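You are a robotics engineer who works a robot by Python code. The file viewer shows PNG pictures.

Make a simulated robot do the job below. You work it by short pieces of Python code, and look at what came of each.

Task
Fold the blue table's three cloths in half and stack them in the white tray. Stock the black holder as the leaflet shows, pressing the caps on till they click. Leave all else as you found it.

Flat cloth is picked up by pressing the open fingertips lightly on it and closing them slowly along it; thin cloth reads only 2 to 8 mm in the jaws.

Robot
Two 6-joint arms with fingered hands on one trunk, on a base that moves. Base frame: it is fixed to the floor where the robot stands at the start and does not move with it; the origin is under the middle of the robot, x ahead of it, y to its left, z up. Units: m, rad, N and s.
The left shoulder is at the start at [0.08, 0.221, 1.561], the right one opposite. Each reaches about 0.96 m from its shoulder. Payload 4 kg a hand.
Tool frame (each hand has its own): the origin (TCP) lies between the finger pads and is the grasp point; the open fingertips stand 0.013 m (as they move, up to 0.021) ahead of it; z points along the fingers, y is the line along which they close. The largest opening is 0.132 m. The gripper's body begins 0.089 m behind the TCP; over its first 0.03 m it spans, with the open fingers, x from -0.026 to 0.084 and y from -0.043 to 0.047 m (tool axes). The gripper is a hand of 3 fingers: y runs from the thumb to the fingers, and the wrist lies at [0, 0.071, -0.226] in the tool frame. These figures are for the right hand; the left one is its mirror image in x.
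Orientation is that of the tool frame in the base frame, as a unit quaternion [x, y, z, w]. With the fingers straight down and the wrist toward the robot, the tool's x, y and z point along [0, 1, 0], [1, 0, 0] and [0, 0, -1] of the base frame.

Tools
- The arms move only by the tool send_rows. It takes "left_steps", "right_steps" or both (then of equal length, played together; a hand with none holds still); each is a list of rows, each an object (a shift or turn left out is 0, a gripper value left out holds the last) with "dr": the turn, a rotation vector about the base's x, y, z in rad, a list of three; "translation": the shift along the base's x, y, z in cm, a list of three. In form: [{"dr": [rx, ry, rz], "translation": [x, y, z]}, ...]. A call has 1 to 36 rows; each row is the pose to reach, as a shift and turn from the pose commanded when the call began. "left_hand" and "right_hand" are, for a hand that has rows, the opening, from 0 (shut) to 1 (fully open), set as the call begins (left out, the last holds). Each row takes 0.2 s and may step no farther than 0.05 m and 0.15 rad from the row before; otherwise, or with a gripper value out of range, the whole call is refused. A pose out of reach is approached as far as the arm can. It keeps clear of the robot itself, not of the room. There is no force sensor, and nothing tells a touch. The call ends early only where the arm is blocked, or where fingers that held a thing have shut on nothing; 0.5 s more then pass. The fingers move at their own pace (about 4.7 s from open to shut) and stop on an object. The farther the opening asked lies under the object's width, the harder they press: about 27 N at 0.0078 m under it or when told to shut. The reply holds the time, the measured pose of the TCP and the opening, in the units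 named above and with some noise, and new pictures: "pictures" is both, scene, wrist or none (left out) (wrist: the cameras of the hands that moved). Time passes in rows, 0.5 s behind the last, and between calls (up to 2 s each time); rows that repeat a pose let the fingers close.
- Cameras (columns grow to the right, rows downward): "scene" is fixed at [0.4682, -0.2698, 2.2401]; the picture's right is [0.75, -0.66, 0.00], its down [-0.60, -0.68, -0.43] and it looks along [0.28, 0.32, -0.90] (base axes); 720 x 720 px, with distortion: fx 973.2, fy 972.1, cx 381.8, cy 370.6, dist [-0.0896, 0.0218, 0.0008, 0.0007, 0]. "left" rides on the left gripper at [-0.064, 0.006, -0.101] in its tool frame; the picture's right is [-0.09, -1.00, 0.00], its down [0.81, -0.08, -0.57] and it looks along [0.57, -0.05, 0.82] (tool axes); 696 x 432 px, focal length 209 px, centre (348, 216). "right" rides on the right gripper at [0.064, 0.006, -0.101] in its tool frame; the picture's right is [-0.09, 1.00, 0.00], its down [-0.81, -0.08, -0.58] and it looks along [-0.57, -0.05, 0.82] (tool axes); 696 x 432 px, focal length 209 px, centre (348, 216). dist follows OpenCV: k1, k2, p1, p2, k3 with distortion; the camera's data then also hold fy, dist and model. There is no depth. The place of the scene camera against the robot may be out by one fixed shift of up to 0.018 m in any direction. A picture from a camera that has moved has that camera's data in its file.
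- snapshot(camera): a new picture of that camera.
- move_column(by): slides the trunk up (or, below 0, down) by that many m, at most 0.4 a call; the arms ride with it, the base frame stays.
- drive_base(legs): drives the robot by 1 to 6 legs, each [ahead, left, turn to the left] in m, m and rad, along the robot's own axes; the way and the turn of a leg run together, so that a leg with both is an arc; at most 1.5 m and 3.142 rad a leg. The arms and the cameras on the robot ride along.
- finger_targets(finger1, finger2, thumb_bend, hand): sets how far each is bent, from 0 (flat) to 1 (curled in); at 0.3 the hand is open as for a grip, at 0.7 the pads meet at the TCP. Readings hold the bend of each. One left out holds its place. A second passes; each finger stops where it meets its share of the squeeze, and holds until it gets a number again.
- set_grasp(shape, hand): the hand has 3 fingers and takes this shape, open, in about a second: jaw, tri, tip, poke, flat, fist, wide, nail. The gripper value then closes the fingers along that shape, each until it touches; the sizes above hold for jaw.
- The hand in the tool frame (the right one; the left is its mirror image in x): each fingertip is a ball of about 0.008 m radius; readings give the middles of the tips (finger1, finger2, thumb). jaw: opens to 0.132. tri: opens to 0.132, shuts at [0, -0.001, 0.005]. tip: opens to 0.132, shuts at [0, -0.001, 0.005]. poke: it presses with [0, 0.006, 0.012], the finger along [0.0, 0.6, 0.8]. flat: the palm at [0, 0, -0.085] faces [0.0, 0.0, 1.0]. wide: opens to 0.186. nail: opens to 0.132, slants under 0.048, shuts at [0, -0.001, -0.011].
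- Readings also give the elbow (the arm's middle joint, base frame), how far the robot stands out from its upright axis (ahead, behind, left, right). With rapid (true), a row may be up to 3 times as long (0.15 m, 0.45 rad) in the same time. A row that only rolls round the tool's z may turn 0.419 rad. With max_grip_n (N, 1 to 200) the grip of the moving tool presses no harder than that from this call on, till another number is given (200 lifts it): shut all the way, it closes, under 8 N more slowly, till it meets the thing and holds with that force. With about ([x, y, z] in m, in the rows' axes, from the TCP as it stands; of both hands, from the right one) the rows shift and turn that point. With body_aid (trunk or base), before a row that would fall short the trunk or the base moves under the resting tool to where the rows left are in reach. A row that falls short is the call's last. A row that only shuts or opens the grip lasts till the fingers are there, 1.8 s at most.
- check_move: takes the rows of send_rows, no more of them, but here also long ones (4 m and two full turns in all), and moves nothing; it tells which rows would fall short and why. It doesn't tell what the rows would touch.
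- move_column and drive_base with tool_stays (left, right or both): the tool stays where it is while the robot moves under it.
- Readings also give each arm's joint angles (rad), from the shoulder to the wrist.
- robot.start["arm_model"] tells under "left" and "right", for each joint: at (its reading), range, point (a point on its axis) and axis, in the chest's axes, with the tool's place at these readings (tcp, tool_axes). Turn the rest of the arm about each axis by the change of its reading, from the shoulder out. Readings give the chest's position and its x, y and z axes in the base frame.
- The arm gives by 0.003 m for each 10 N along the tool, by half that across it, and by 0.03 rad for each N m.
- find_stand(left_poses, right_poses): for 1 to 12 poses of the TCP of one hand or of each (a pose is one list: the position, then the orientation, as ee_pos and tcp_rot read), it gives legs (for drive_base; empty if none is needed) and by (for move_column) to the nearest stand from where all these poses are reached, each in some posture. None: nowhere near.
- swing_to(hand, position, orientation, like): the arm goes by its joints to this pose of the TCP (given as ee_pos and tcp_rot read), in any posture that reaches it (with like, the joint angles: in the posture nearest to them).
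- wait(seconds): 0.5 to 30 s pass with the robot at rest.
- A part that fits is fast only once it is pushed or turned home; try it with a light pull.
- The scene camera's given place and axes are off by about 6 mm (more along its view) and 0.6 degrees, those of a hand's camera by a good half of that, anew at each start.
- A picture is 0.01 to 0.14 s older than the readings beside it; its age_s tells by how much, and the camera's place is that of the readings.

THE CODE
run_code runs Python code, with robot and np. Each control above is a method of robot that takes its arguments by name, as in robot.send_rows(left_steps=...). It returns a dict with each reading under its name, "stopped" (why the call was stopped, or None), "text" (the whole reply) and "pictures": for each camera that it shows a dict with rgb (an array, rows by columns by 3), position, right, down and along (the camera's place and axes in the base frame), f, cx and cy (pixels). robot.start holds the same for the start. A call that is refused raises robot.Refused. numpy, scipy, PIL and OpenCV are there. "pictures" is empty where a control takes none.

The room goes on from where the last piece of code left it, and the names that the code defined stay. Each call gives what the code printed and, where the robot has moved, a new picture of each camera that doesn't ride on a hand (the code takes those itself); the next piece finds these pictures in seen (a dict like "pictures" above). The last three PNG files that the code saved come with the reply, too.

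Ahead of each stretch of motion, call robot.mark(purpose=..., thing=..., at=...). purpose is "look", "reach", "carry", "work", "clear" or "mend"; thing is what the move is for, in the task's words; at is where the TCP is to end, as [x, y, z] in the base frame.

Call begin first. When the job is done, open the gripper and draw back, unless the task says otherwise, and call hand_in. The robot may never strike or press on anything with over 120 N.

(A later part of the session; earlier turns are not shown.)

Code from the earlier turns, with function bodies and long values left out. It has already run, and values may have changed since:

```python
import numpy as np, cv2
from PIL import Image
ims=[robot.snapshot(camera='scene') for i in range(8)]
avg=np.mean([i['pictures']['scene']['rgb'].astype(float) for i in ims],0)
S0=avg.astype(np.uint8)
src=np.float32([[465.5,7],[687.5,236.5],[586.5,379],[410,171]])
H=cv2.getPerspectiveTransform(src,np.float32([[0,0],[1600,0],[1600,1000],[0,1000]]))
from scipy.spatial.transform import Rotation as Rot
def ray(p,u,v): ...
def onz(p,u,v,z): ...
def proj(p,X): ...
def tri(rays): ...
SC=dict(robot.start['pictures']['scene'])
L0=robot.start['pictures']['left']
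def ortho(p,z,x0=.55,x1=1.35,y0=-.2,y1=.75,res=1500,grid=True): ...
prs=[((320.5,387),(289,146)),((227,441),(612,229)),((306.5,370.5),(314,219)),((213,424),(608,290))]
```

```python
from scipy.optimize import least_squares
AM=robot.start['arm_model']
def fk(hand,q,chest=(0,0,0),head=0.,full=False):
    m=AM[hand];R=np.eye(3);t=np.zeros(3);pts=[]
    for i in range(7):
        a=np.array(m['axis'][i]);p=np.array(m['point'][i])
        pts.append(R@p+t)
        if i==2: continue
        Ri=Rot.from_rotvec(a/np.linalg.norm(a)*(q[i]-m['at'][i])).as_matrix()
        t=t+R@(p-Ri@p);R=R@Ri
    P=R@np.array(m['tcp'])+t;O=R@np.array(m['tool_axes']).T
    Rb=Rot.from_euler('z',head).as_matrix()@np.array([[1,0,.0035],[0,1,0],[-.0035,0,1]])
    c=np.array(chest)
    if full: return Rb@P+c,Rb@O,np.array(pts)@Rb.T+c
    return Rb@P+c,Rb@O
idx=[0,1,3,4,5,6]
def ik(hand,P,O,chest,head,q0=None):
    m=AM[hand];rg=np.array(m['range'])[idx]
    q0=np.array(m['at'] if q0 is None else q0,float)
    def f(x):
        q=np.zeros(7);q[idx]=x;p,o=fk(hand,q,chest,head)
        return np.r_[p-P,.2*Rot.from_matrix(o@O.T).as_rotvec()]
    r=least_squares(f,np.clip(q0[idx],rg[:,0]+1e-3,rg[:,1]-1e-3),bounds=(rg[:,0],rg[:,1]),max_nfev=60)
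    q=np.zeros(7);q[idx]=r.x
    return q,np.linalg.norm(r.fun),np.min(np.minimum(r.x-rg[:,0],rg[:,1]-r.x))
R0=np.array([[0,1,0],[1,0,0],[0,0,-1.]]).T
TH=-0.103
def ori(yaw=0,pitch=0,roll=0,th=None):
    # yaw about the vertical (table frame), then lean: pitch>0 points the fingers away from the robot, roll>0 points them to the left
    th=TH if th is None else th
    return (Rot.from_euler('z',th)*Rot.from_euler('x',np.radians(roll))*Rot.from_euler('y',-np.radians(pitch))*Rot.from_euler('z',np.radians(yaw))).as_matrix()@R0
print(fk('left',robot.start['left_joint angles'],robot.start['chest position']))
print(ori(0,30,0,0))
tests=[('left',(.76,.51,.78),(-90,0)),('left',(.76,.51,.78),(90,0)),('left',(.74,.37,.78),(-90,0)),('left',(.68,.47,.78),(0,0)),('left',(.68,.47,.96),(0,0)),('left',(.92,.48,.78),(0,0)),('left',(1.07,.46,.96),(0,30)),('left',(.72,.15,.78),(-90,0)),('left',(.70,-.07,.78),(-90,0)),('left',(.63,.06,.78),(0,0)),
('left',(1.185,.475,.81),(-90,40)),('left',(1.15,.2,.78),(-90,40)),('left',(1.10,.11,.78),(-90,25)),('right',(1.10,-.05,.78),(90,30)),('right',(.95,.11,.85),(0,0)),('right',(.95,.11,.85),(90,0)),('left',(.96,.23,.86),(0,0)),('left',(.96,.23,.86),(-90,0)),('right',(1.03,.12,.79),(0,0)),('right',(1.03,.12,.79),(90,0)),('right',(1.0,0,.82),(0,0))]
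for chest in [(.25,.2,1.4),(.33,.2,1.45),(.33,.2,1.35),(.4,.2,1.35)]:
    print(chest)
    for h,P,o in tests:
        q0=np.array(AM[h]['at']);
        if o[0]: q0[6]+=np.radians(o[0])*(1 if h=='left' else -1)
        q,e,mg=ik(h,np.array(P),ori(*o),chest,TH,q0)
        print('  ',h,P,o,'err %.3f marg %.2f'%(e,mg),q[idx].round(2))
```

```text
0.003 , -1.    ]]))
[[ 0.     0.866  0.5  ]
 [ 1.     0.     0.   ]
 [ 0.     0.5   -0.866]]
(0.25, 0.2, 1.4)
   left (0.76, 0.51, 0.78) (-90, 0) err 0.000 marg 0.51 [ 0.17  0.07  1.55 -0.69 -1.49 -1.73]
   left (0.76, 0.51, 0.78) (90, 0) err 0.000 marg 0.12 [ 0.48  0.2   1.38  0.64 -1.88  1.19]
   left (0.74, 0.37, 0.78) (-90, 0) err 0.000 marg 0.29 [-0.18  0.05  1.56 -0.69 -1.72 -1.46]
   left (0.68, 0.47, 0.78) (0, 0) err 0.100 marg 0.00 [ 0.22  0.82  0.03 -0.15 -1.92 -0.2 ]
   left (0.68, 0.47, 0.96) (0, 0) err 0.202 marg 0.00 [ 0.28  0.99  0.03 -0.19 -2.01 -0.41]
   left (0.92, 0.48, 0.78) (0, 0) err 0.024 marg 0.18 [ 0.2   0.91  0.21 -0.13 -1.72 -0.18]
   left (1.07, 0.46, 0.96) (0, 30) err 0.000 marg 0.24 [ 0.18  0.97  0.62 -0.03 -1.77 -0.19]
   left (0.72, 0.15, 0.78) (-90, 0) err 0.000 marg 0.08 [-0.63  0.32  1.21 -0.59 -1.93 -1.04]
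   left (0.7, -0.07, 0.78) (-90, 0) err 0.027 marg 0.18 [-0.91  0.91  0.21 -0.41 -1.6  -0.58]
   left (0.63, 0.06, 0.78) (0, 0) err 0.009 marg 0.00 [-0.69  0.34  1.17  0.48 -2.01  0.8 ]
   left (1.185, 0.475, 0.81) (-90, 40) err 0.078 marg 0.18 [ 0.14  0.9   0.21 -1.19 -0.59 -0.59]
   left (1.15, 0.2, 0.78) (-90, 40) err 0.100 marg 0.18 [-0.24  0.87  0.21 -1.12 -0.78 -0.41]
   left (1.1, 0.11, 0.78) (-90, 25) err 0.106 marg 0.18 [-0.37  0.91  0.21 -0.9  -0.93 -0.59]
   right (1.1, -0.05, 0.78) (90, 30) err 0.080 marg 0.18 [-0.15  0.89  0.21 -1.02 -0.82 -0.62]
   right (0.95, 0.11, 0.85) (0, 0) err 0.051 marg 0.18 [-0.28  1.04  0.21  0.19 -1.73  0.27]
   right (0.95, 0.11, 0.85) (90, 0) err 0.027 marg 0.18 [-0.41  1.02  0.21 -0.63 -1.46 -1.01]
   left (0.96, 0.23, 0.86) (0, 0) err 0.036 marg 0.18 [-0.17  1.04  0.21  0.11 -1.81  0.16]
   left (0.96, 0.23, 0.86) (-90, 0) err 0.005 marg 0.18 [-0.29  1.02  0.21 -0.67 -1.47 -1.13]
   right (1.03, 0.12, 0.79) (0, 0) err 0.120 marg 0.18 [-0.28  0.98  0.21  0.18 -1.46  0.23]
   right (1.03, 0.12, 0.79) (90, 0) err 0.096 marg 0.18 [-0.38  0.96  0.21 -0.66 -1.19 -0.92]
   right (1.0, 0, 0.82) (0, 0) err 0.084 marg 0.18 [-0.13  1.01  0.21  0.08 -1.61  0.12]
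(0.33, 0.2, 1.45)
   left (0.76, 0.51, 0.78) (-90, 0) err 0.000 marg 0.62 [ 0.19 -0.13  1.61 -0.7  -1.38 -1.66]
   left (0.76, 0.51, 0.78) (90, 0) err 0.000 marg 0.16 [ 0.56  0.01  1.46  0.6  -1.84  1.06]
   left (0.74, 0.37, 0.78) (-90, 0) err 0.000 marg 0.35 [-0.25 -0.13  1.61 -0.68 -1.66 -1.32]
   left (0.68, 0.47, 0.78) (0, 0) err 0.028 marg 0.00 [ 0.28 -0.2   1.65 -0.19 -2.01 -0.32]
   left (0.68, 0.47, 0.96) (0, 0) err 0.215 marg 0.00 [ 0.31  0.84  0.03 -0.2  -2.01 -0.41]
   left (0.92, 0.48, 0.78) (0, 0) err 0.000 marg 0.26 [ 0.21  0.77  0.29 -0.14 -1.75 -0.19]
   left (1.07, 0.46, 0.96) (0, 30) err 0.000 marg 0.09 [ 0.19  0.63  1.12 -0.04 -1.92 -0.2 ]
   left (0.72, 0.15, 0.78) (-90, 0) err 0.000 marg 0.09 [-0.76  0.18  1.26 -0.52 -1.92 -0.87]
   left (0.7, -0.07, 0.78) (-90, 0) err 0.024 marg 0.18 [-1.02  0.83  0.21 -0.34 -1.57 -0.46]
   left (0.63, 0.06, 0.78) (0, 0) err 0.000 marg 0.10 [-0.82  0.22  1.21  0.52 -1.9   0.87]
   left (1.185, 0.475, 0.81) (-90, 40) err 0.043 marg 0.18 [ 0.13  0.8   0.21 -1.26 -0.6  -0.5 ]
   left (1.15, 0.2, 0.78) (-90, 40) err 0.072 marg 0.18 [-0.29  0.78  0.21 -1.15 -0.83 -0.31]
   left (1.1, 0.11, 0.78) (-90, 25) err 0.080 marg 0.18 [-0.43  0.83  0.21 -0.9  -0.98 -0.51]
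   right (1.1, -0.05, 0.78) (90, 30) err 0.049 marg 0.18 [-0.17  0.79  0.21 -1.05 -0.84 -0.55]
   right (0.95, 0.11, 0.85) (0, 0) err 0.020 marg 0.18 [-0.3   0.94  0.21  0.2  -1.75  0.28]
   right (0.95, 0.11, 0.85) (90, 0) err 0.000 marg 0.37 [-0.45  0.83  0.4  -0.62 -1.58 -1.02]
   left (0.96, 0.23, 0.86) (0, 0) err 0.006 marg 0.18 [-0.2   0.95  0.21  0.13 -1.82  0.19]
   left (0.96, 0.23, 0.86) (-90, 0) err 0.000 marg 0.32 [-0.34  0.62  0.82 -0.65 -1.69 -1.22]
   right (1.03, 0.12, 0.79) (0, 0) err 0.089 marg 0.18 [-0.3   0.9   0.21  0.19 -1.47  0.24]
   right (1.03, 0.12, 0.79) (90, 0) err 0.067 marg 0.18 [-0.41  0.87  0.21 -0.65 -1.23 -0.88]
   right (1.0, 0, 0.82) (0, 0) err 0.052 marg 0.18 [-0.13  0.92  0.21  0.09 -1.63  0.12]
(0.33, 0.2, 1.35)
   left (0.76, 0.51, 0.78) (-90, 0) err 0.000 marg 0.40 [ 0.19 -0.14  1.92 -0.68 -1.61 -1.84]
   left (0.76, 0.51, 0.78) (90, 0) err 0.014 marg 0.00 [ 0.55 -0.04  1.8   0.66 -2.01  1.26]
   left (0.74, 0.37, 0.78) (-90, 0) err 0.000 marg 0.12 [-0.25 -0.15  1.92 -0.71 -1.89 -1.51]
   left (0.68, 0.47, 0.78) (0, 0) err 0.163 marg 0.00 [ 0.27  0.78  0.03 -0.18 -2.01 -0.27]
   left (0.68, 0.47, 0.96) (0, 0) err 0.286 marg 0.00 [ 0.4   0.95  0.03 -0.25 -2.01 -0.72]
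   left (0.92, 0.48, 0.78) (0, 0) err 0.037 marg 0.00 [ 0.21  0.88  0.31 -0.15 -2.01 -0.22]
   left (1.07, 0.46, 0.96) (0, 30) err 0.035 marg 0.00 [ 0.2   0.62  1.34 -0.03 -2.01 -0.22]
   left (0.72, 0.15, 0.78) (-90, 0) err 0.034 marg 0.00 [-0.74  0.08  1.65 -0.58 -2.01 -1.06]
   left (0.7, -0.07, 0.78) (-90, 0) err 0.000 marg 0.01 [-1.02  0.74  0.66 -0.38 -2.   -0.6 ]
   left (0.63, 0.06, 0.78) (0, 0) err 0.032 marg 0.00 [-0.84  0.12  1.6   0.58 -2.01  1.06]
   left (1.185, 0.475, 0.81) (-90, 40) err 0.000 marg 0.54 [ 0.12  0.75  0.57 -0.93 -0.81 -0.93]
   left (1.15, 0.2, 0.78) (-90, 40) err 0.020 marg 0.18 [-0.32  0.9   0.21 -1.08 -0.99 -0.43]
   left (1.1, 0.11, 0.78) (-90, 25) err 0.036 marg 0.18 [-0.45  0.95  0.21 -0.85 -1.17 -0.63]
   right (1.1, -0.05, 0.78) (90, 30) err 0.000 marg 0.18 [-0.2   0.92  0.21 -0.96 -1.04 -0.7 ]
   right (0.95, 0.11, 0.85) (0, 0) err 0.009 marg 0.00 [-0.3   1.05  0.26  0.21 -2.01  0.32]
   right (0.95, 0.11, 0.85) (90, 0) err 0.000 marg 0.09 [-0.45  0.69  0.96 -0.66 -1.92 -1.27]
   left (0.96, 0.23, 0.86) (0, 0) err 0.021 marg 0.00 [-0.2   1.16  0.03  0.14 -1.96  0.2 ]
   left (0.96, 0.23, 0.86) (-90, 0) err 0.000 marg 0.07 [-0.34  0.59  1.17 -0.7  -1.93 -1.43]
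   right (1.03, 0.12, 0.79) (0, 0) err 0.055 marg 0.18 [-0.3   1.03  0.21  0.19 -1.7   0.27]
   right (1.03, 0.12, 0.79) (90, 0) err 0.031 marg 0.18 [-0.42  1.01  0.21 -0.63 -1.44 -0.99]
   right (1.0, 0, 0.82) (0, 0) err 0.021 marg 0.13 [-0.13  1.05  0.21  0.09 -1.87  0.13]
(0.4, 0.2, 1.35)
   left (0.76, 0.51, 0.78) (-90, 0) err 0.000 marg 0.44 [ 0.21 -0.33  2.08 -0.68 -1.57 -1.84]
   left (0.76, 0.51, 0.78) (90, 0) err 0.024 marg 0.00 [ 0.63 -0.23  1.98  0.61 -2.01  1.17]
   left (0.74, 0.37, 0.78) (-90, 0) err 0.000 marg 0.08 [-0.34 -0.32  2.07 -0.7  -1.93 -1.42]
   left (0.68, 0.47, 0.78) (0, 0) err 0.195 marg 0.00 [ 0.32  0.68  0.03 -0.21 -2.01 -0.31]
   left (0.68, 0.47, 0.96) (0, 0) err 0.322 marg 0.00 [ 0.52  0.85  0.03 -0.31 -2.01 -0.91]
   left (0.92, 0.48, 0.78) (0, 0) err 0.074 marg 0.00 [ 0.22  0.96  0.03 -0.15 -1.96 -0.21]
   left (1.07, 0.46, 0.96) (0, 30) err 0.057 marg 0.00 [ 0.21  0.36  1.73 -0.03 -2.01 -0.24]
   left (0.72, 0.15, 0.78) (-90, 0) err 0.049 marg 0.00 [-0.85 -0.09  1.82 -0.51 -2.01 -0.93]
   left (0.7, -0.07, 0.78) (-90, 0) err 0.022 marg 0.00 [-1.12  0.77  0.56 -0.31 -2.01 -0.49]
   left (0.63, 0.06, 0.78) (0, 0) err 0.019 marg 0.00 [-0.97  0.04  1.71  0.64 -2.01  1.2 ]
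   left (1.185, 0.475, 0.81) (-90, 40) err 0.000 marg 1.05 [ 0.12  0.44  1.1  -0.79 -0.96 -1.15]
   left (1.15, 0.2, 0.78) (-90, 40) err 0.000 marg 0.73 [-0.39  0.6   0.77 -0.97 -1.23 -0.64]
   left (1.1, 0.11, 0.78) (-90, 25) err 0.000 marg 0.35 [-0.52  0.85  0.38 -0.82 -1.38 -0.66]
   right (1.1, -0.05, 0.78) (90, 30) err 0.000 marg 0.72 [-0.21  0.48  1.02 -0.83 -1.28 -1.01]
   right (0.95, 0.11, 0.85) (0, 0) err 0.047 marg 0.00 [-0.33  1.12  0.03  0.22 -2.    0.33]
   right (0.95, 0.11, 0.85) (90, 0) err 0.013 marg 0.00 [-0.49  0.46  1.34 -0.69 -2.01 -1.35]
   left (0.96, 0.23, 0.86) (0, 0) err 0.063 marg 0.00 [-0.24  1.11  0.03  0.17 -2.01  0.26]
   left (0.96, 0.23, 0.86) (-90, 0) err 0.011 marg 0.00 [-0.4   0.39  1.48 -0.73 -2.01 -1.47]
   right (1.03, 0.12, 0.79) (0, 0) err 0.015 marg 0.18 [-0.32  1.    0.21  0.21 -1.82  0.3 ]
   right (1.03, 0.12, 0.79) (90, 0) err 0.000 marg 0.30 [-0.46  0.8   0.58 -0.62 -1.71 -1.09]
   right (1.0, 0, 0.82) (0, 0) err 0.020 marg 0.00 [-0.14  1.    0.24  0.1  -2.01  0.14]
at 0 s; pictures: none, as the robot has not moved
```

```python
for z in (0.05,.15,.25): print('base',z,onz(L0,899/2,100/2,z),onz(L0,940/2,100/2,z),onz(L0,1100/2,168/2,z))
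print('leg NR',onz(SC,388,712,0),'leg NL',onz(SC,243,517,0),onz(L0,655/2,262/2,0))
RR=robot.start['pictures']['right']
print('wall foot',onz(RR,978/2,95/2,0),onz(RR,873/2,447/2,0),'leg',onz(RR,715/2,95/2,0))
print('wall foot scene',onz(SC,178,50,0),onz(SC,300,205,0))
def ikm(hand,P,O,chest,head,q0=None):
    seeds=[q0] if q0 is not None else []
    seeds+=[[0,.3,0,1.3,-.7,-1.5,-1.3],[0,.3,0,1.3,0,-1.6,0],[0,.3,0,1.3,-.6,-.9,-2.4]]
    best=None
    for s in seeds:
        r=ik(hand,np.array(P,float),O,chest,head,s)
        if best is None or r[1]<best[1]-1e-4: best=r
        if r[1]<1e-4: break
    return best
tests=[((.755,.428,.775),(-90,0)),((.755,.428,.92),(-90,0)),((.73,.21,.775),(-90,0)),((.73,.21,.92),(-90,10)),((.70,-.01,.775),(-90,0)),((.70,-.01,.92),(-90,10)),((1.0,.42,.92),(-90,0)),((1.0,.5,.78),(-90,0)),((1.0,.42,.78),(-90,0,30)),((1.0,.5,.78),(-90,0,-30))]
for chest in [(.28,.1,1.45),(.28,.1,1.4),(.3,.15,1.42),(.3,.05,1.42),(.33,.25,1.42),(.33,.15,1.47)]:
    out=[]
    for P,o in tests:
        q,e,mg=ikm('left',P,ori(*o),chest,TH); out.append('%.3f/%.2f'%(e,mg))
    print(chest,out)
```

```text
base 0.05 [0.2268 0.1705 0.05  ] [0.1504 0.1635 0.05  ] [-0.2176  0.2377  0.05  ]
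base 0.15 [0.2644 0.1801 0.15  ] [0.1957 0.1738 0.15  ] [-0.1352  0.2405  0.15  ]
base 0.25 [0.3021 0.1896 0.25  ] [0.2411 0.184  0.25  ] [-0.0529  0.2433  0.25  ]
leg NR [ 0.6259 -0.1101  0.    ] leg NL [ 0.6601  0.4524 -0.    ] [0.6742 0.512  0.    ]
wall foot [ 1.1223 -0.1754  0.    ] [ 1.0487 -1.0179  0.    ] leg [ 0.6211 -0.1283  0.    ]
wall foot scene [1.4096 1.756  0.    ] [1.3278 1.0582 0.    ]
(0.28, 0.1, 1.45) ['0.000/0.66', '0.000/0.33', '0.000/0.30', '0.000/0.08', '0.000/0.17', '0.033/0.00', '0.000/0.57', '0.036/0.18', '0.052/0.18', '0.059/0.18']
(0.28, 0.1, 1.4) ['0.000/0.55', '0.000/0.22', '0.000/0.18', '0.005/0.00', '0.000/0.02', '0.054/0.00', '0.000/0.44', '0.015/0.18', '0.029/0.18', '0.039/0.18']
(0.3, 0.15, 1.42) ['0.000/0.51', '0.000/0.18', '0.000/0.15', '0.015/0.00', '0.000/0.09', '0.054/0.00', '0.000/0.39', '0.006/0.18', '0.031/0.18', '0.026/0.18']
(0.3, 0.05, 1.42) ['0.000/0.68', '0.000/0.35', '0.000/0.28', '0.000/0.08', '0.000/0.04', '0.046/0.00', '0.000/0.51', '0.018/0.18', '0.025/0.18', '0.047/0.18']
(0.33, 0.25, 1.42) ['0.000/0.31', '0.002/0.00', '0.000/0.04', '0.043/0.00', '0.010/0.18', '0.052/0.00', '0.000/0.25', '0.000/0.63', '0.029/0.18', '0.000/0.45']
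(0.33, 0.15, 1.47) ['0.000/0.62', '0.000/0.29', '0.000/0.24', '0.002/0.00', '0.000/0.22', '0.039/0.00', '0.000/0.45', '0.011/0.18', '0.038/0.18', '0.030/0.18']
at 0 s; pictures: none, as the robot has not moved
```

```python
from scipy.spatial.transform import Slerp
from scipy.ndimage import gaussian_filter1d
U=np.array([np.cos(TH),np.sin(TH),0]);V=np.array([-np.sin(TH),np.cos(TH),0]);Z=np.array([0,0,1.])
ST=dict(robot.start); CMD={}; VIEWS=[]; LOG=[]
def pose(h,r=None):
    r=ST if r is None else r
    return np.array(r[h+'_ee_pos']),Rot.from_quat(r[h+'_tcp_rot']).as_matrix()
def sync(hs=('left','right')):
    for h in hs: CMD[h]=pose(h)
sync()
def upd(r,tag=''):
    for k,v in r.items():
        if k not in('pictures',): ST[k]=v
    LOG.append((tag,{k:v for k,v in r.items() if k!='pictures'}))
    for c,p in r.get('pictures',{}).items():
        p=dict(p);p['cam']=c;p['tag']=tag
        if c!='scene': p['tool']=pose(c);p['tips']=np.array(ST[c+'_fingertips'])
        VIEWS.append(p)
    return r
def snap(c,n=1,tag=''):
    ps=[robot.snapshot(camera=c)['pictures'][c] for i in range(n)]
    p=dict(ps[-1]);p['rgb']=np.mean([q['rgb'].astype(float) for q in ps],0).round().astype(np.uint8)
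    for k in('position','right','down','along'): p[k]=np.mean([q[k] for q in ps],0)
    p['cam']=c;p['tag']=tag
    if c!='scene': p['tool']=pose(c);p['tips']=np.array(ST[c+'_fingertips'])
    VIEWS.append(p);return p
def path(start,wps,v=.035,w=.11,rnd=.25,n=None):
    Ps=[np.array(start[0],float)];Os=[start[1]]
    for P,O in wps:
        Ps.append(np.array(P,float));Os.append(Os[-1] if O is None else O)
    Ps=np.array(Ps);Rs=Rot.from_matrix(np.array(Os))
    c=[max(np.linalg.norm(Ps[i+1]-Ps[i])/v,(Rs[i+1]*Rs[i].inv()).magnitude()/w,1e-3) for i in range(len(Ps)-1)]
    s=np.r_[0,np.cumsum(c)];T=s[-1]
    N=n or int(np.ceil(T+(2 if T>3 else 1 if T>1 else 0)))
    N=max(N,1)
    a=min(.5,2./N);t=np.arange(1,N+1)/N
    f=np.where(t<a,t*t/(2*a*(1-a)),np.where(t>1-a,1-(1-t)**2/(2*a*(1-a)),(t-a/2)/(1-a)))
    ss=np.linspace(0,T,400);D=np.stack([np.interp(ss,s,Ps[:,k]) for k in range(3)],1)
    if len(Ps)>2 and rnd>0:
        sg=min(rnd*3,T/6)/T*400;m=int(4*sg)+2;m=min(m,398)
        E=np.r_[2*D[0]-D[m:0:-1],D,2*D[-1]-D[-2:-m-2:-1]]
        D=gaussian_filter1d(E,sg,axis=0)[m:-m];D[-1]=Ps[-1]
    sl=Slerp(s,Rs);q=np.clip(f*T,0,T)
    return [(np.array([np.interp(x,ss,D[:,k]) for k in range(3)]),sl(x).as_matrix()) for x in q]
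def rows(h,ps):
    P0,O0=CMD[h]
    return [{'translation':[float(x) for x in (P-P0)*100],'dr':[float(x) for x in Rot.from_matrix(O@O0.T).as_rotvec()]} for P,O in ps]
def rep(h):
    P,O=pose(h);c=CMD[h]
    print(h,'t=%.1f'%ST['clock'],'P',P,'err mm',((P-c[0])*1e3).round(1),'rot',Rot.from_matrix(O@c[1].T).as_rotvec().round(3),'w',ST[h+'_width'],'q',np.array(ST[h+'_joint angles'])[idx].round(2),'stop',ST['stopped'])
def send(tag='',pictures=None,quiet=False,**k):
    a={}
    for h in('left','right'):
        if h in k:
            ps=k[h];a[h+'_steps']=rows(h,ps)
    a.update({x:y for x,y in k.items() if x not in('left','right') and y is not None})
    if pictures:a['pictures']=pictures
    r=upd(robot.send_rows(**a),tag)
    for h in('left','right'):
        if h in k:
            CMD[h]=k[h][-1]
            if not quiet: rep(h)
    ex=[l for l in r['text'].split('\n') if ':' not in l[:32] or 'short' in l or 'block' in l]
    if r['stopped'] or any('short' in l or 'block' in l for l in ex): print('  !!',r['stopped'],ex)
    return r
def go(h,wps,op=None,grip=None,v=.035,w=.11,n=None,hold=0,rnd=.25,tag='',pictures=None,**k):
    ps=path(CMD[h],wps,v,w,rnd,n);ps+=[ps[-1]]*hold
    return send(tag,pictures,**{h:ps,h+'_hand':op,'max_grip_n':grip},**k)
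def chk(h,wps,**k):
    r=robot.check_move(**{h+'_steps':rows(h,path(CMD[h],wps,**k))});print(r['text'])
def show(p,name,s=2,box=None):
    im=Image.fromarray(p['rgb'] if isinstance(p,dict) else p)
    if box: im=im.crop(box)
    im.resize((int(im.width*s),int(im.height*s)),Image.LANCZOS).save(name+'.png')
tests=[((.755,.428,.775),(-90,0)),((.755,.428,.92),(-90,0)),((.73,.21,.775),(-180,0)),((.73,.21,.92),(-170,0)),((.70,-.01,.775),(-180,0)),((.70,-.01,.92),(-170,0)),((1.0,.42,.92),(-90,0)),((1.0,.5,.79),(-90,0,-30))]
for chest in [(.33,.2,1.42),(.33,.2,1.38),(.37,.22,1.42),(.37,.22,1.45),(.33,.15,1.38)]:
    out=[]
    for P,o in tests:
        q,e,mg=ikm('left',P,ori(*o),chest,TH); out.append('%.3f/%.2f'%(e,mg))
    print(chest,out)
```

```text
(0.33, 0.2, 1.42) ['0.000/0.41', '0.000/0.08', '0.000/0.59', '0.000/0.44', '0.000/0.84', '0.000/0.41', '0.000/0.29', '0.000/0.39']
(0.33, 0.2, 1.38) ['0.000/0.32', '0.001/0.00', '0.000/0.54', '0.000/0.35', '0.000/0.74', '0.000/0.32', '0.000/0.21', '0.000/0.64']
(0.37, 0.22, 1.42) ['0.000/0.36', '0.000/0.03', '0.000/0.74', '0.000/0.40', '0.000/0.76', '0.000/0.35', '0.000/0.21', '0.000/0.65']
(0.37, 0.22, 1.45) ['0.000/0.42', '0.000/0.10', '0.000/0.79', '0.000/0.47', '0.000/0.76', '0.000/0.42', '0.000/0.27', '0.000/0.67']
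(0.33, 0.15, 1.38) ['0.000/0.42', '0.000/0.09', '0.000/0.39', '0.000/0.27', '0.000/0.75', '0.000/0.31', '0.000/0.26', '0.000/0.57']
at 0 s; pictures: none, as the robot has not moved
```

```python
robot.mark(purpose='reach',thing='pink cloth',at=[.755,.428,.775])
pl=path(CMD['left'],[((.41,.27,1.09),ori(-90,15,th=0))],n=17)
pr=path(CMD['right'],[((.42,-.47,1.15),ori(90,35,th=0))],n=17)
c=robot.check_move(left_steps=rows('left',pl),right_steps=rows('right',pr));print(c['text'])
```

```text
left hand would fall short: row 2, 3, 4, 5, 6, 7, 8, 9, 10, 11, 12, 13, 14, 15, 16, 17 (row 2: joint 5 at its end (1 is at the shoulder); short by 0.01 m and 0.052 rad; another posture of the arm reaches the last pose; with body_aid the robot looks for a place from which the rows are in reach)
right hand would fall short: row 1, 2, 3, 4, 5, 6, 7, 8, 9, 10, 11, 12, 13, 14, 15, 16, 17 (row 1: joint 5 at its end (1 is at the shoulder); short by 0.005 m and 0.017 rad; another posture of the arm reaches the last pose; with body_aid the robot looks for a place from which the rows are in reach)
left fingertips at the last pose, as now bent (base frame): [[0.398, 0.196, 1.084], [0.421, 0.196, 1.09], [0.409, 0.345, 1.088]]
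right fingertips at the last pose, as now bent (base frame): [[0.411, -0.396, 1.14], [0.431, -0.396, 1.154], [0.421, -0.545, 1.148]]
at 0 s; pictures: scene
```

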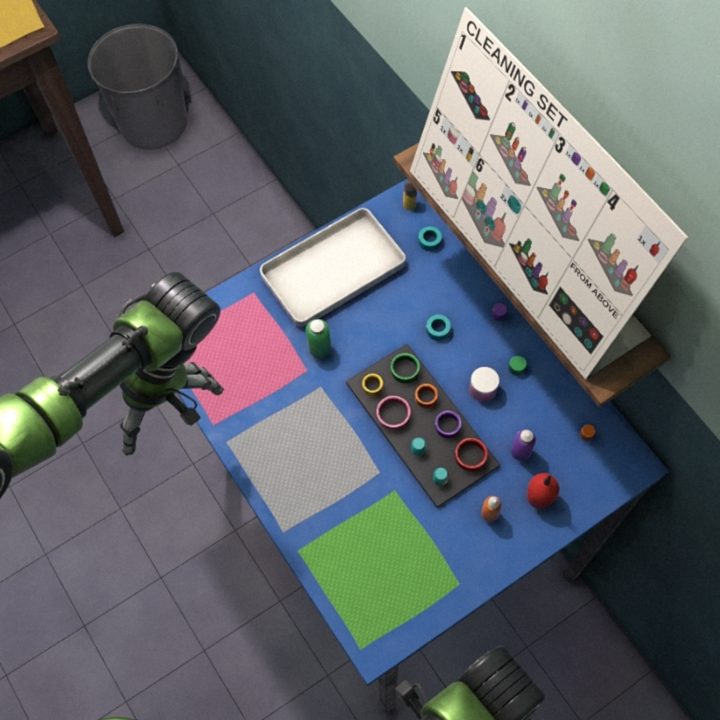

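```python
def chest(): return np.array(ST['chest position']),np.arctan2(ST['chest axes'][0][1],ST['chest axes'][0][0])
def track(h,ps,q0=None,ch=None,verbose=False):
    c,hd=ch or chest();q=np.array(ST[h+'_joint angles'] if q0 is None else q0);es=[];ms=[];qs=[]
    for P,O in ps:
        q,e,m=ik(h,P,O,c,hd,q);es.append(e);ms.append(m);qs.append(q)
    if verbose: print(np.round(es,3),np.round(ms,2))
    print(h,'n',len(ps),'max err %.4f min margin %.2f'%(max(es),min(ms)),'last q',q[idx].round(2),'max dq',np.abs(np.diff(qs,axis=0)).max().round(2) if len(qs)>1 else 0)
    return q
pl=path(CMD['left'],[((.56,.32,.95),ori(-40,18,th=0)),((.41,.27,1.08),ori(-90,20,th=0))],n=18)
pr=path(CMD['right'],[((.56,-.32,.95),ori(35,25,th=0)),((.42,-.47,1.15),ori(90,35,th=0))],n=18)
track('left',pl,verbose=True);track('right',pr,verbose=True)
c=robot.check_move(left_steps=rows('left',pl),right_steps=rows('right',pr));print(c['text'])
```

```text
[0. 0. 0. 0. 0. 0. 0. 0. 0. 0. 0. 0. 0. 0. 0. 0. 0. 0.] [0.05 0.02 0.01 0.02 0.05 0.08 0.13 0.18 0.2  0.2  0.21 0.22 0.23 0.26 0.28 0.31 0.31 0.29]
left n 18 max err 0.0000 min margin 0.01 last q [-0.09 -0.3   2.28 -0.73 -1.67 -1.55] max dq 0.15
[0.    0.002 0.001 0.    0.    0.    0.    0.    0.    0.    0.    0.    0.    0.    0.    0.    0.    0.   ] [0.   0.   0.   0.03 0.07 0.13 0.2  0.27 0.29 0.32 0.37 0.42 0.49 0.45 0.37 0.3  0.26 0.25]
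right n 18 max err 0.0025 min margin 0.00 last q [ 0.7  -0.19  2.32 -0.22 -1.26 -2.08] max dq 0.18
right hand would fall short: row 2, 3 (row 2: joint 5 at its end (1 is at the shoulder); short by 0.008 m and 0.087 rad; another posture of the arm reaches the last pose; with body_aid the robot looks for a place from which the rows are in reach)
left fingertips at the last pose, as now bent (base frame): [[0.398, 0.196, 1.073], [0.421, 0.196, 1.081], [0.409, 0.345, 1.078]]
right fingertips at the last pose, as now bent (base frame): [[0.411, -0.396, 1.14], [0.431, -0.396, 1.154], [0.421, -0.545, 1.148]]
at 0 s; pictures: scene
```

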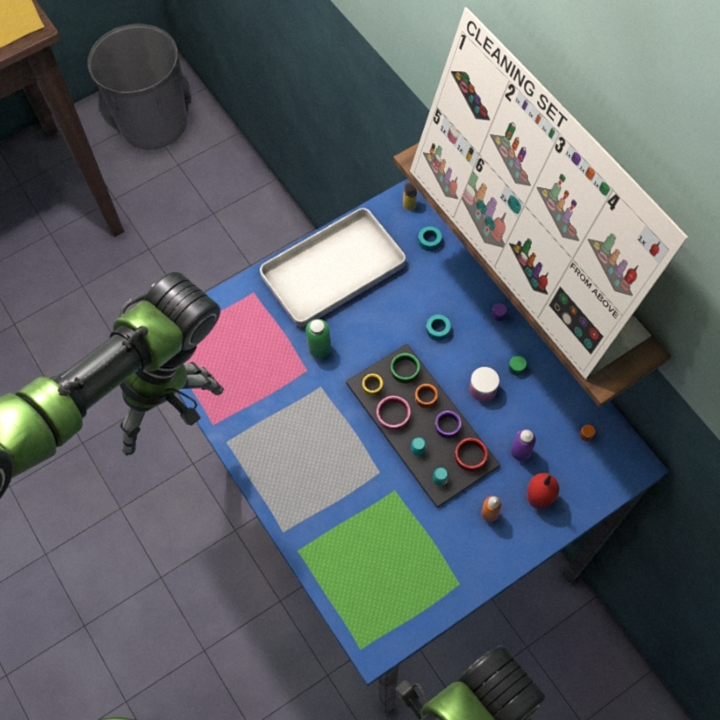

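```python
pr=path(CMD['right'],[((.59,-.28,.925),ori(10,22,th=0)),((.42,-.47,1.15),ori(90,35,th=0))],n=18)
track('right',pr)
c=robot.check_move(left_steps=rows('left',pl),right_steps=rows('right',pr));print(c['text'])
if 'fall short' not in c['text']:
    r=send('pre',pictures='both',left=pl,right=pr,left_hand=.38)
    print(r['text'])
    SC1=snap('scene',6,'sc1')
    show(SC1,'sc1',1.5)
    show(VIEWS[[v['cam'] for v in VIEWS].index('left')],'l1')
```

```text
right n 18 max err 0.0000 min margin 0.01 last q [ 0.7  -0.19  2.32 -0.22 -1.26 -2.08] max dq 0.17
every row is in reach
left fingertips at the last pose, as now bent (base frame): [[0.398, 0.196, 1.073], [0.421, 0.196, 1.081], [0.409, 0.345, 1.078]]
right fingertips at the last pose, as now bent (base frame): [[0.411, -0.396, 1.14], [0.431, -0.396, 1.154], [0.421, -0.545, 1.148]]
left t=5.0 P [0.408  0.2696 1.0816] err mm [-2.  -0.4  1.6] rot [ 0.    -0.001 -0.002] w 0.0492 q [-0.09 -0.31  2.29 -0.73 -1.67 -1.55] stop None
right t=5.0 P [ 0.4182 -0.4701  1.1506] err mm [-1.8 -0.1  0.6] rot [ 0.001  0.003 -0.004] w 0.132 q [ 0.71 -0.2   2.33 -0.22 -1.27 -2.08] stop None
clock: 5.0
left_ee_pos: [0.408, 0.2696, 1.0816]
left_tcp_rot: [0.985, -0.001, 0.174, 0.0]
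left_width: 0.0492
left_shape: jaw
left_bend: [0.55, 0.55, 0.55]
left_fingertips: [[-0.0117, 0.0322, 0.0062], [0.0117, 0.0324, 0.0063], [0.0004, -0.0339, 0.0039]]
left_joint angles: [-0.086, -0.311, 0.0, 2.292, -0.728, -1.667, -1.55]
left_elbow: [0.002, 0.228, 1.193]
right_ee_pos: [0.4182, -0.4701, 1.1506]
right_tcp_rot: [0.002, 0.954, 0.0, 0.299]
right_width: 0.132
right_shape: jaw
right_bend: [0.3, 0.3, 0.3]
right_fingertips: [[0.0115, 0.0735, 0.0045], [-0.0124, 0.0736, 0.0052], [-0.0004, -0.0754, 0.0037]]
right_joint angles: [0.709, -0.195, 0.0, 2.328, -0.216, -1.269, -2.079]
right_elbow: [0.053, -0.198, 1.186]
left joints allow a turn about the tool's z of: [1.222, -0.524]
right joints allow a turn about the tool's z of: [0.873, -0.698]
trunk travel left (down, up): [-0.814, 0.026]
robot x, y, heading: [-0.0021, -0.0031, -0.001]
stands out: [0.44, 0.29, 0.34, 0.56]
chest position: [0.0015, -0.0004, 1.561]
chest axes: [[1.0, 0.0, -0.001], [0.0, 1.0, 0.0002], [0.001, -0.0002, 1.0]]
at 5 s; pictures: scene, sc1.png, l1.png
```

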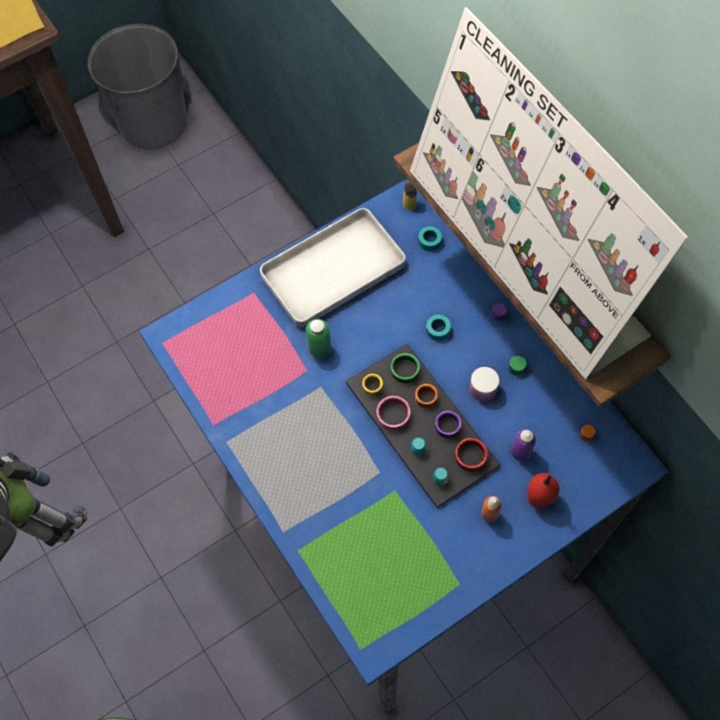

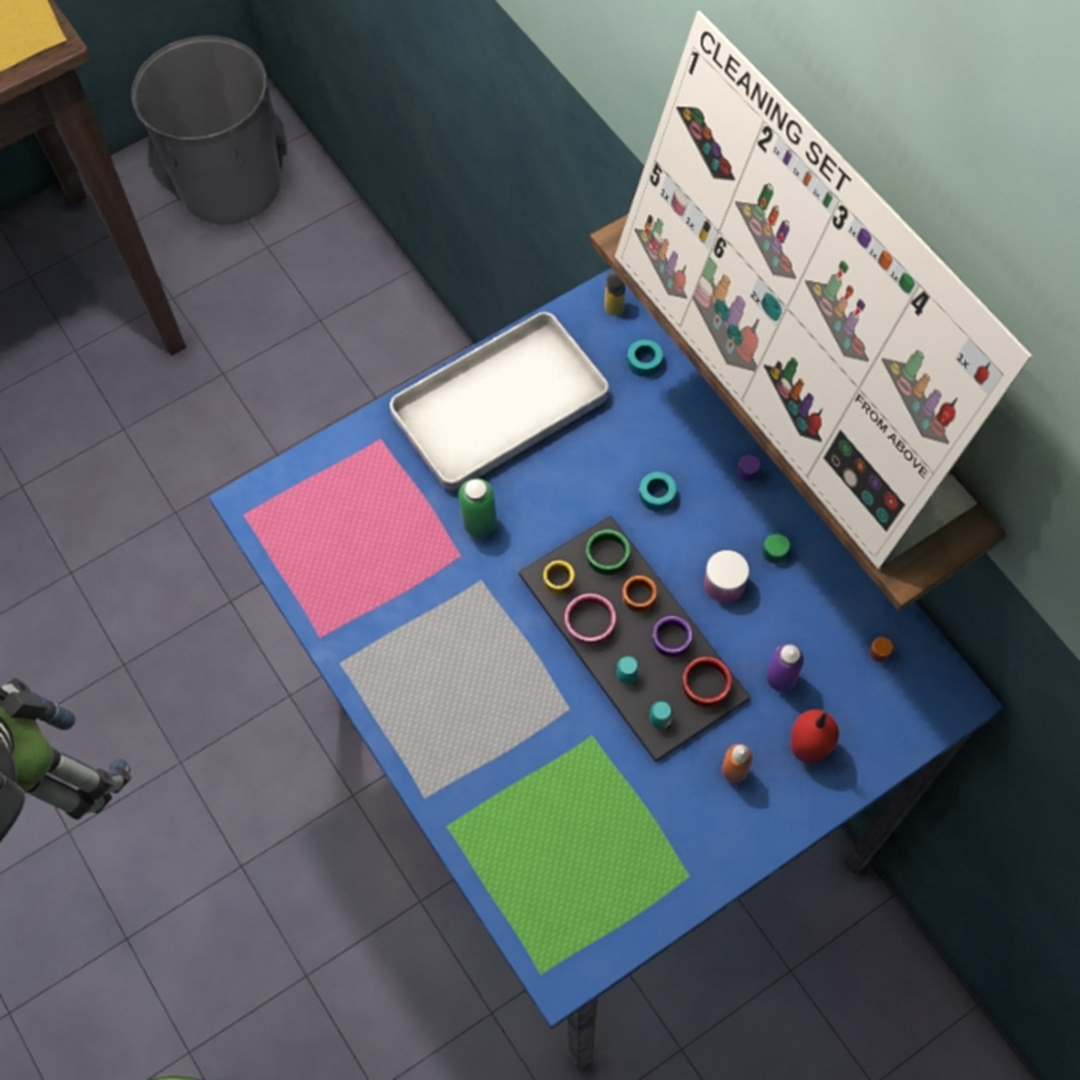

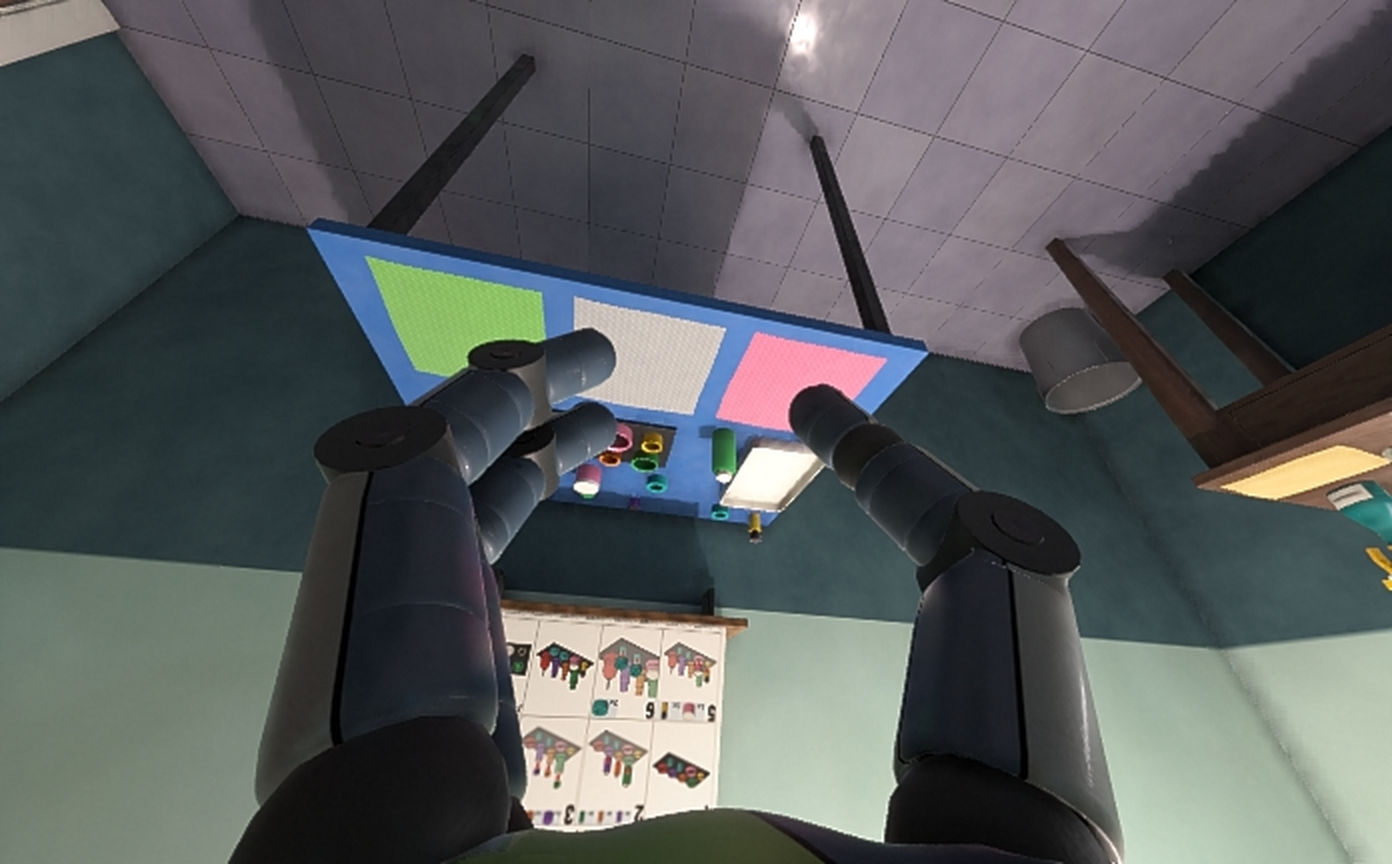

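```python
L1=[v for v in VIEWS if v['cam']=='left'][0];R1=[v for v in VIEWS if v['cam']=='right'][0]
h2=lambda u,v:(u/2-.25,v/2-.25)
for n,a,b in [('shelf FL top',(394,158),(747,627)),('leaflet BL',(410,171),(726,629)),('table NL',(140,330),(928,351)),('table NR',(368,683),(307,229)),('green NR',(361,648),(364,256)),('pink NL',(162.5,343),(887,360)),('gray NL',(227,441),(727,328))]:
    print(n,tri([ray(SC1,*a),ray(L1,*h2(*b))]))
print(onz(L1,*h2(525,62),0),onz(L1,*h2(817,140),0))
show(R1,'r1')
r=upd(robot.drive_base(legs=[[.325,.215,TH+.001]]),'drive');print(r['text'])
L2=snap('left',3,'afterdrive');R2=snap('right',6,'afterdrive')
r=upd(robot.move_column(by=-.13),'col');print(r['text']);sync()
L3=snap('left',3,'aftercol');R3=snap('right',6,'aftercol')
show(L3,'l3');show(R3,'r3')
```

```text
shelf FL top (array([1.1045, 0.423 , 1.0133]), [0.0059469803211256635, 0.005946980321125497])
leaflet BL (array([1.1037, 0.3852, 1.0185]), [0.005837049497925895, 0.005837049497926017])
table NL (array([0.6666, 0.5869, 0.7526]), [0.00548590743929023, 0.005485907439290228])
table NR (array([ 0.5743, -0.1158,  0.7619]), [0.0034549728416531523, 0.003454972841653124])
green NR (array([ 0.5986, -0.0717,  0.7645]), [0.00460414178334577, 0.004604141783345894])
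pink NL (array([0.6794, 0.5355, 0.7623]), [0.004891298674174515, 0.004891298674174453])
gray NL (array([0.6525, 0.3215, 0.7612]), [0.003969879769072158, 0.003969879769072078])
[ 0.6246 -0.1169  0.    ] [0.7065 0.5501 0.    ]
clock: 8.4
left_ee_pos: [0.7686, 0.4175, 1.0817]
left_tcp_rot: [0.983, -0.053, 0.174, 0.009]
left_width: 0.0492
left_shape: jaw
left_bend: [0.55, 0.55, 0.55]
left_fingertips: [[-0.0117, 0.0322, 0.0062], [0.0117, 0.0324, 0.0063], [0.0004, -0.0339, 0.0039]]
left_joint angles: [-0.086, -0.312, 0.0, 2.292, -0.728, -1.667, -1.55]
left_elbow: [0.361, 0.419, 1.193]
right_ee_pos: [0.7004, -0.3193, 1.1515]
right_tcp_rot: [0.049, 0.952, -0.015, 0.3]
right_width: 0.132
right_shape: jaw
right_bend: [0.3, 0.3, 0.3]
right_fingertips: [[0.0115, 0.0735, 0.0045], [-0.0124, 0.0736, 0.0052], [-0.0004, -0.0754, 0.0037]]
right_joint angles: [0.712, -0.194, 0.0, 2.328, -0.206, -1.267, -2.089]
right_elbow: [0.367, -0.01, 1.186]
trunk travel left (down, up): [-0.814, 0.026]
robot x, y, heading: [0.3359, 0.1967, -0.111]
stands out: [0.44, 0.29, 0.34, 0.56]
chest position: [0.3357, 0.1923, 1.561]
chest axes: [[0.9943, -0.1068, -0.0004], [0.1068, 0.9943, 0.0005], [0.0003, -0.0005, 1.0]]
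clock: 10.7
left_ee_pos: [0.7693, 0.418, 0.9522]
left_tcp_rot: [0.983, -0.053, 0.174, 0.009]
left_width: 0.0492
left_shape: jaw
left_bend: [0.55, 0.55, 0.55]
left_fingertips: [[-0.0117, 0.0322, 0.0062], [0.0117, 0.0324, 0.0063], [0.0004, -0.0339, 0.0039]]
left_joint angles: [-0.086, -0.311, 0.0, 2.293, -0.728, -1.667, -1.552]
left_elbow: [0.361, 0.419, 1.063]
right_ee_pos: [0.7011, -0.3189, 1.0219]
right_tcp_rot: [0.049, 0.953, -0.015, 0.299]
right_width: 0.132
right_shape: jaw
right_bend: [0.3, 0.3, 0.3]
right_fingertips: [[0.0115, 0.0735, 0.0045], [-0.0124, 0.0736, 0.0052], [-0.0004, -0.0754, 0.0037]]
right_joint angles: [0.712, -0.192, 0.0, 2.33, -0.206, -1.269, -2.087]
right_elbow: [0.368, -0.01, 1.056]
trunk travel left (down, up): [-0.684, 0.156]
robot x, y, heading: [0.3359, 0.1967, -0.111]
stands out: [0.44, 0.29, 0.34, 0.56]
chest position: [0.3364, 0.1927, 1.4312]
chest axes: [[0.9943, -0.1068, -0.0009], [0.1068, 0.9943, 0.0002], [0.0008, -0.0003, 1.0]]
at 11 s; pictures: scene, r1.png, l3.png, r3.png
```

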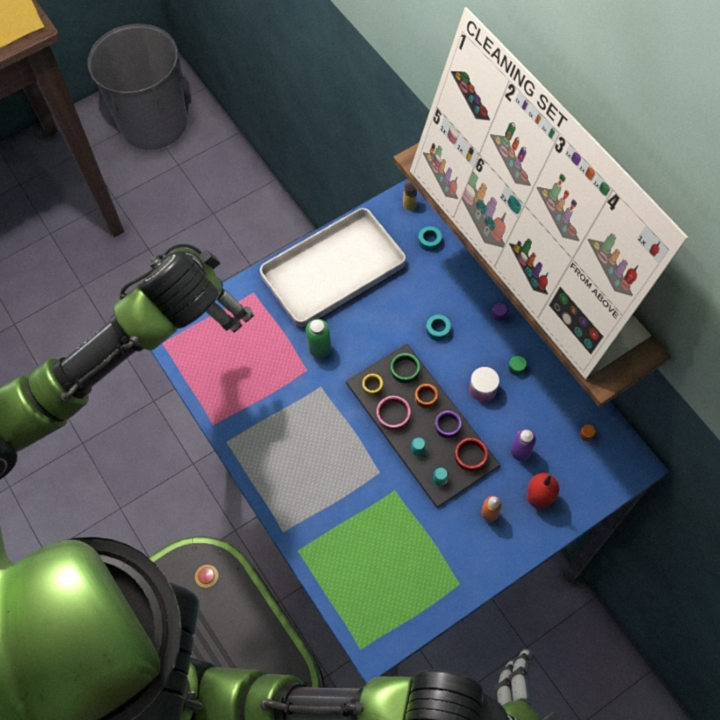

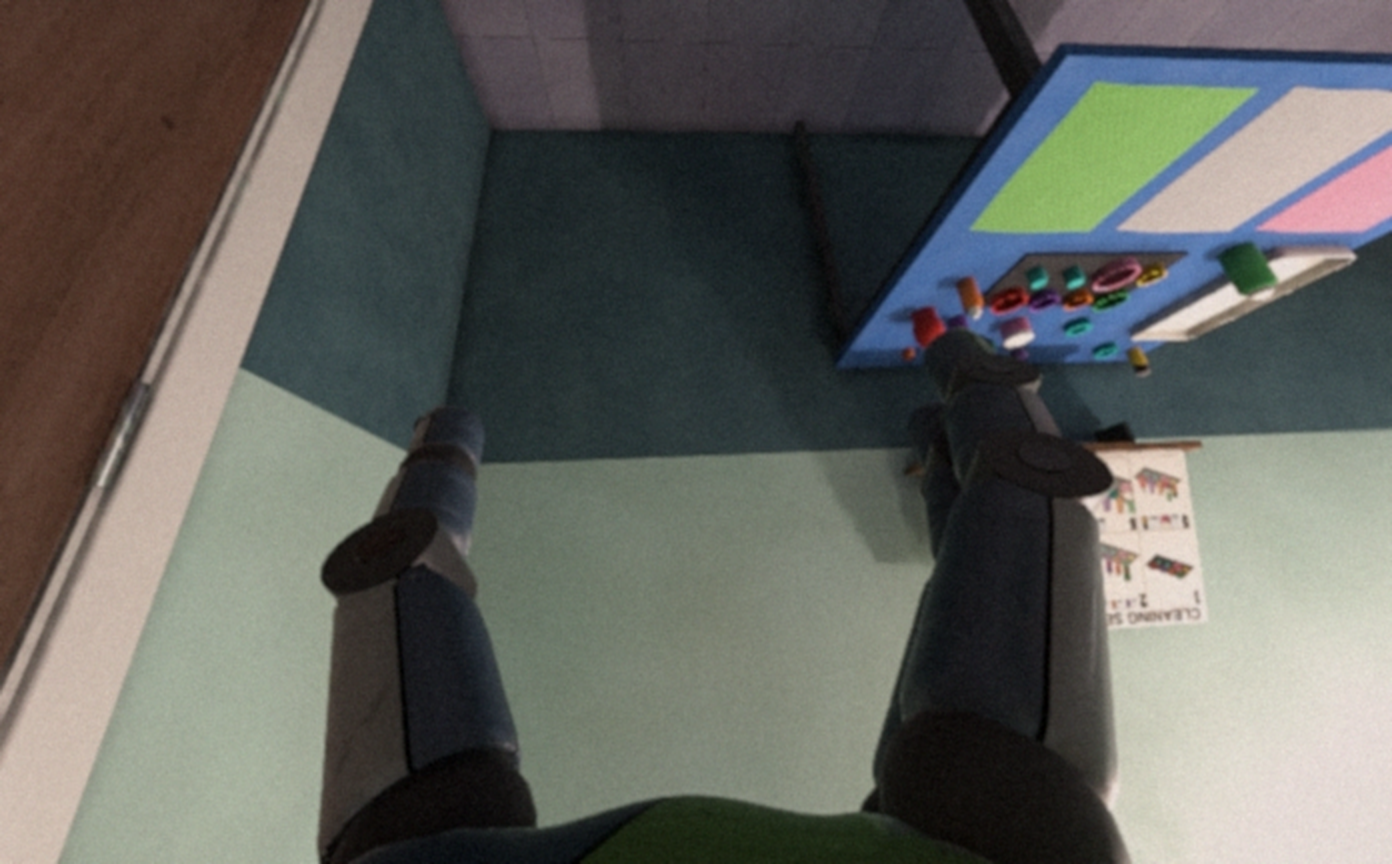

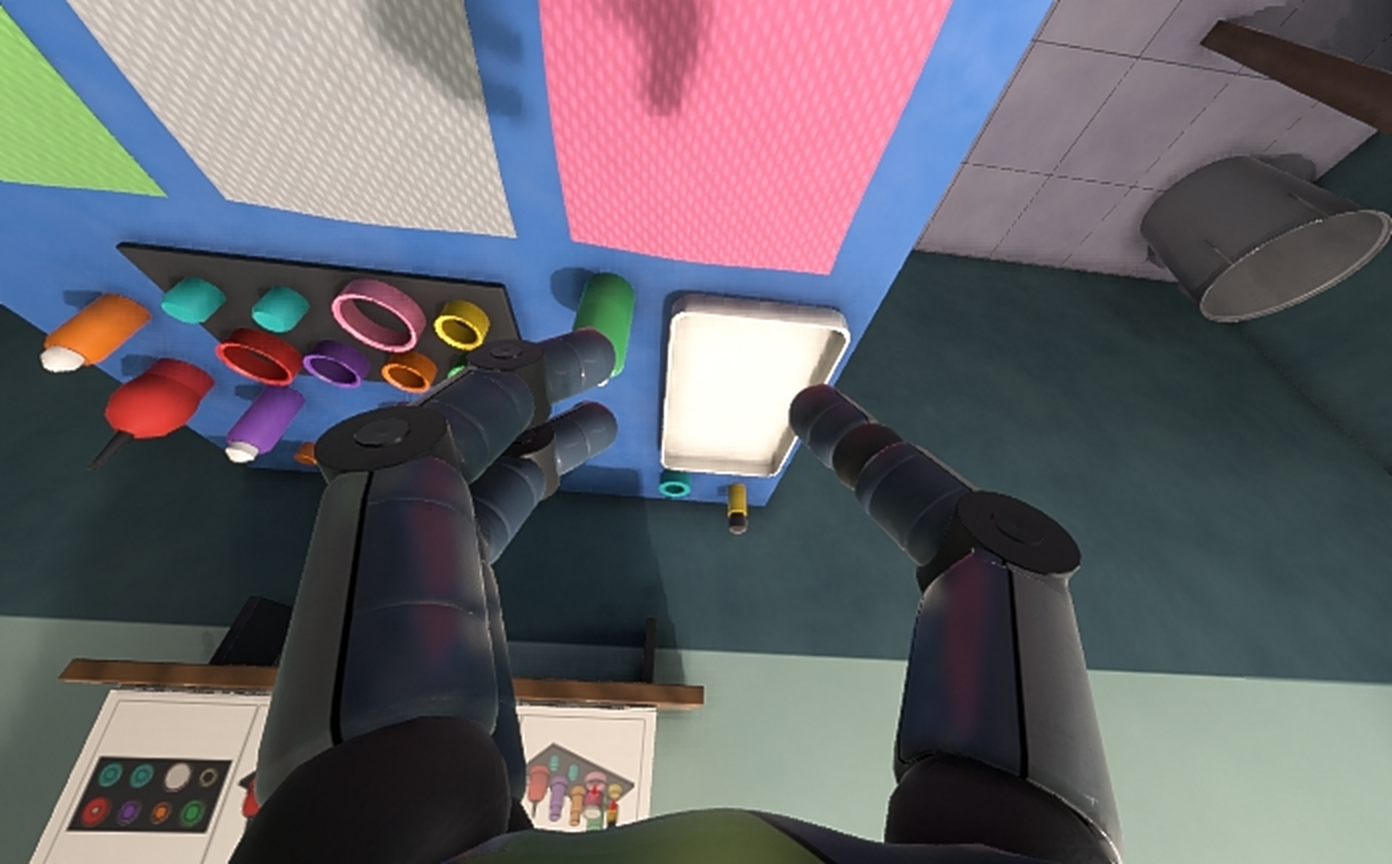

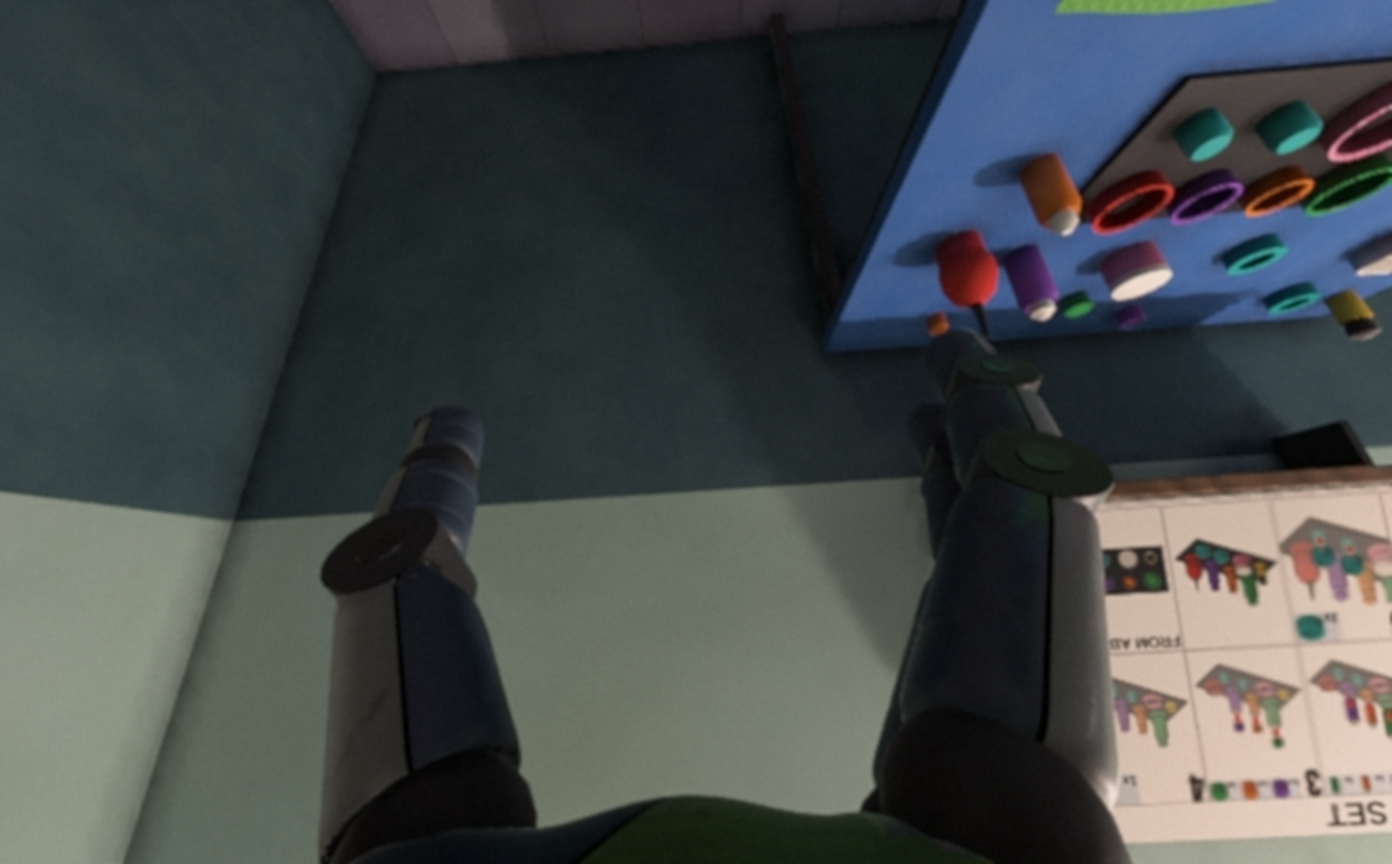

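```python
show(L2,'l2');show(R2,'r2')
Image.fromarray(ortho(SC1,.76)).save('o.png')
```

```text
at 11 s; pictures: l2.png, r2.png, o.png
```

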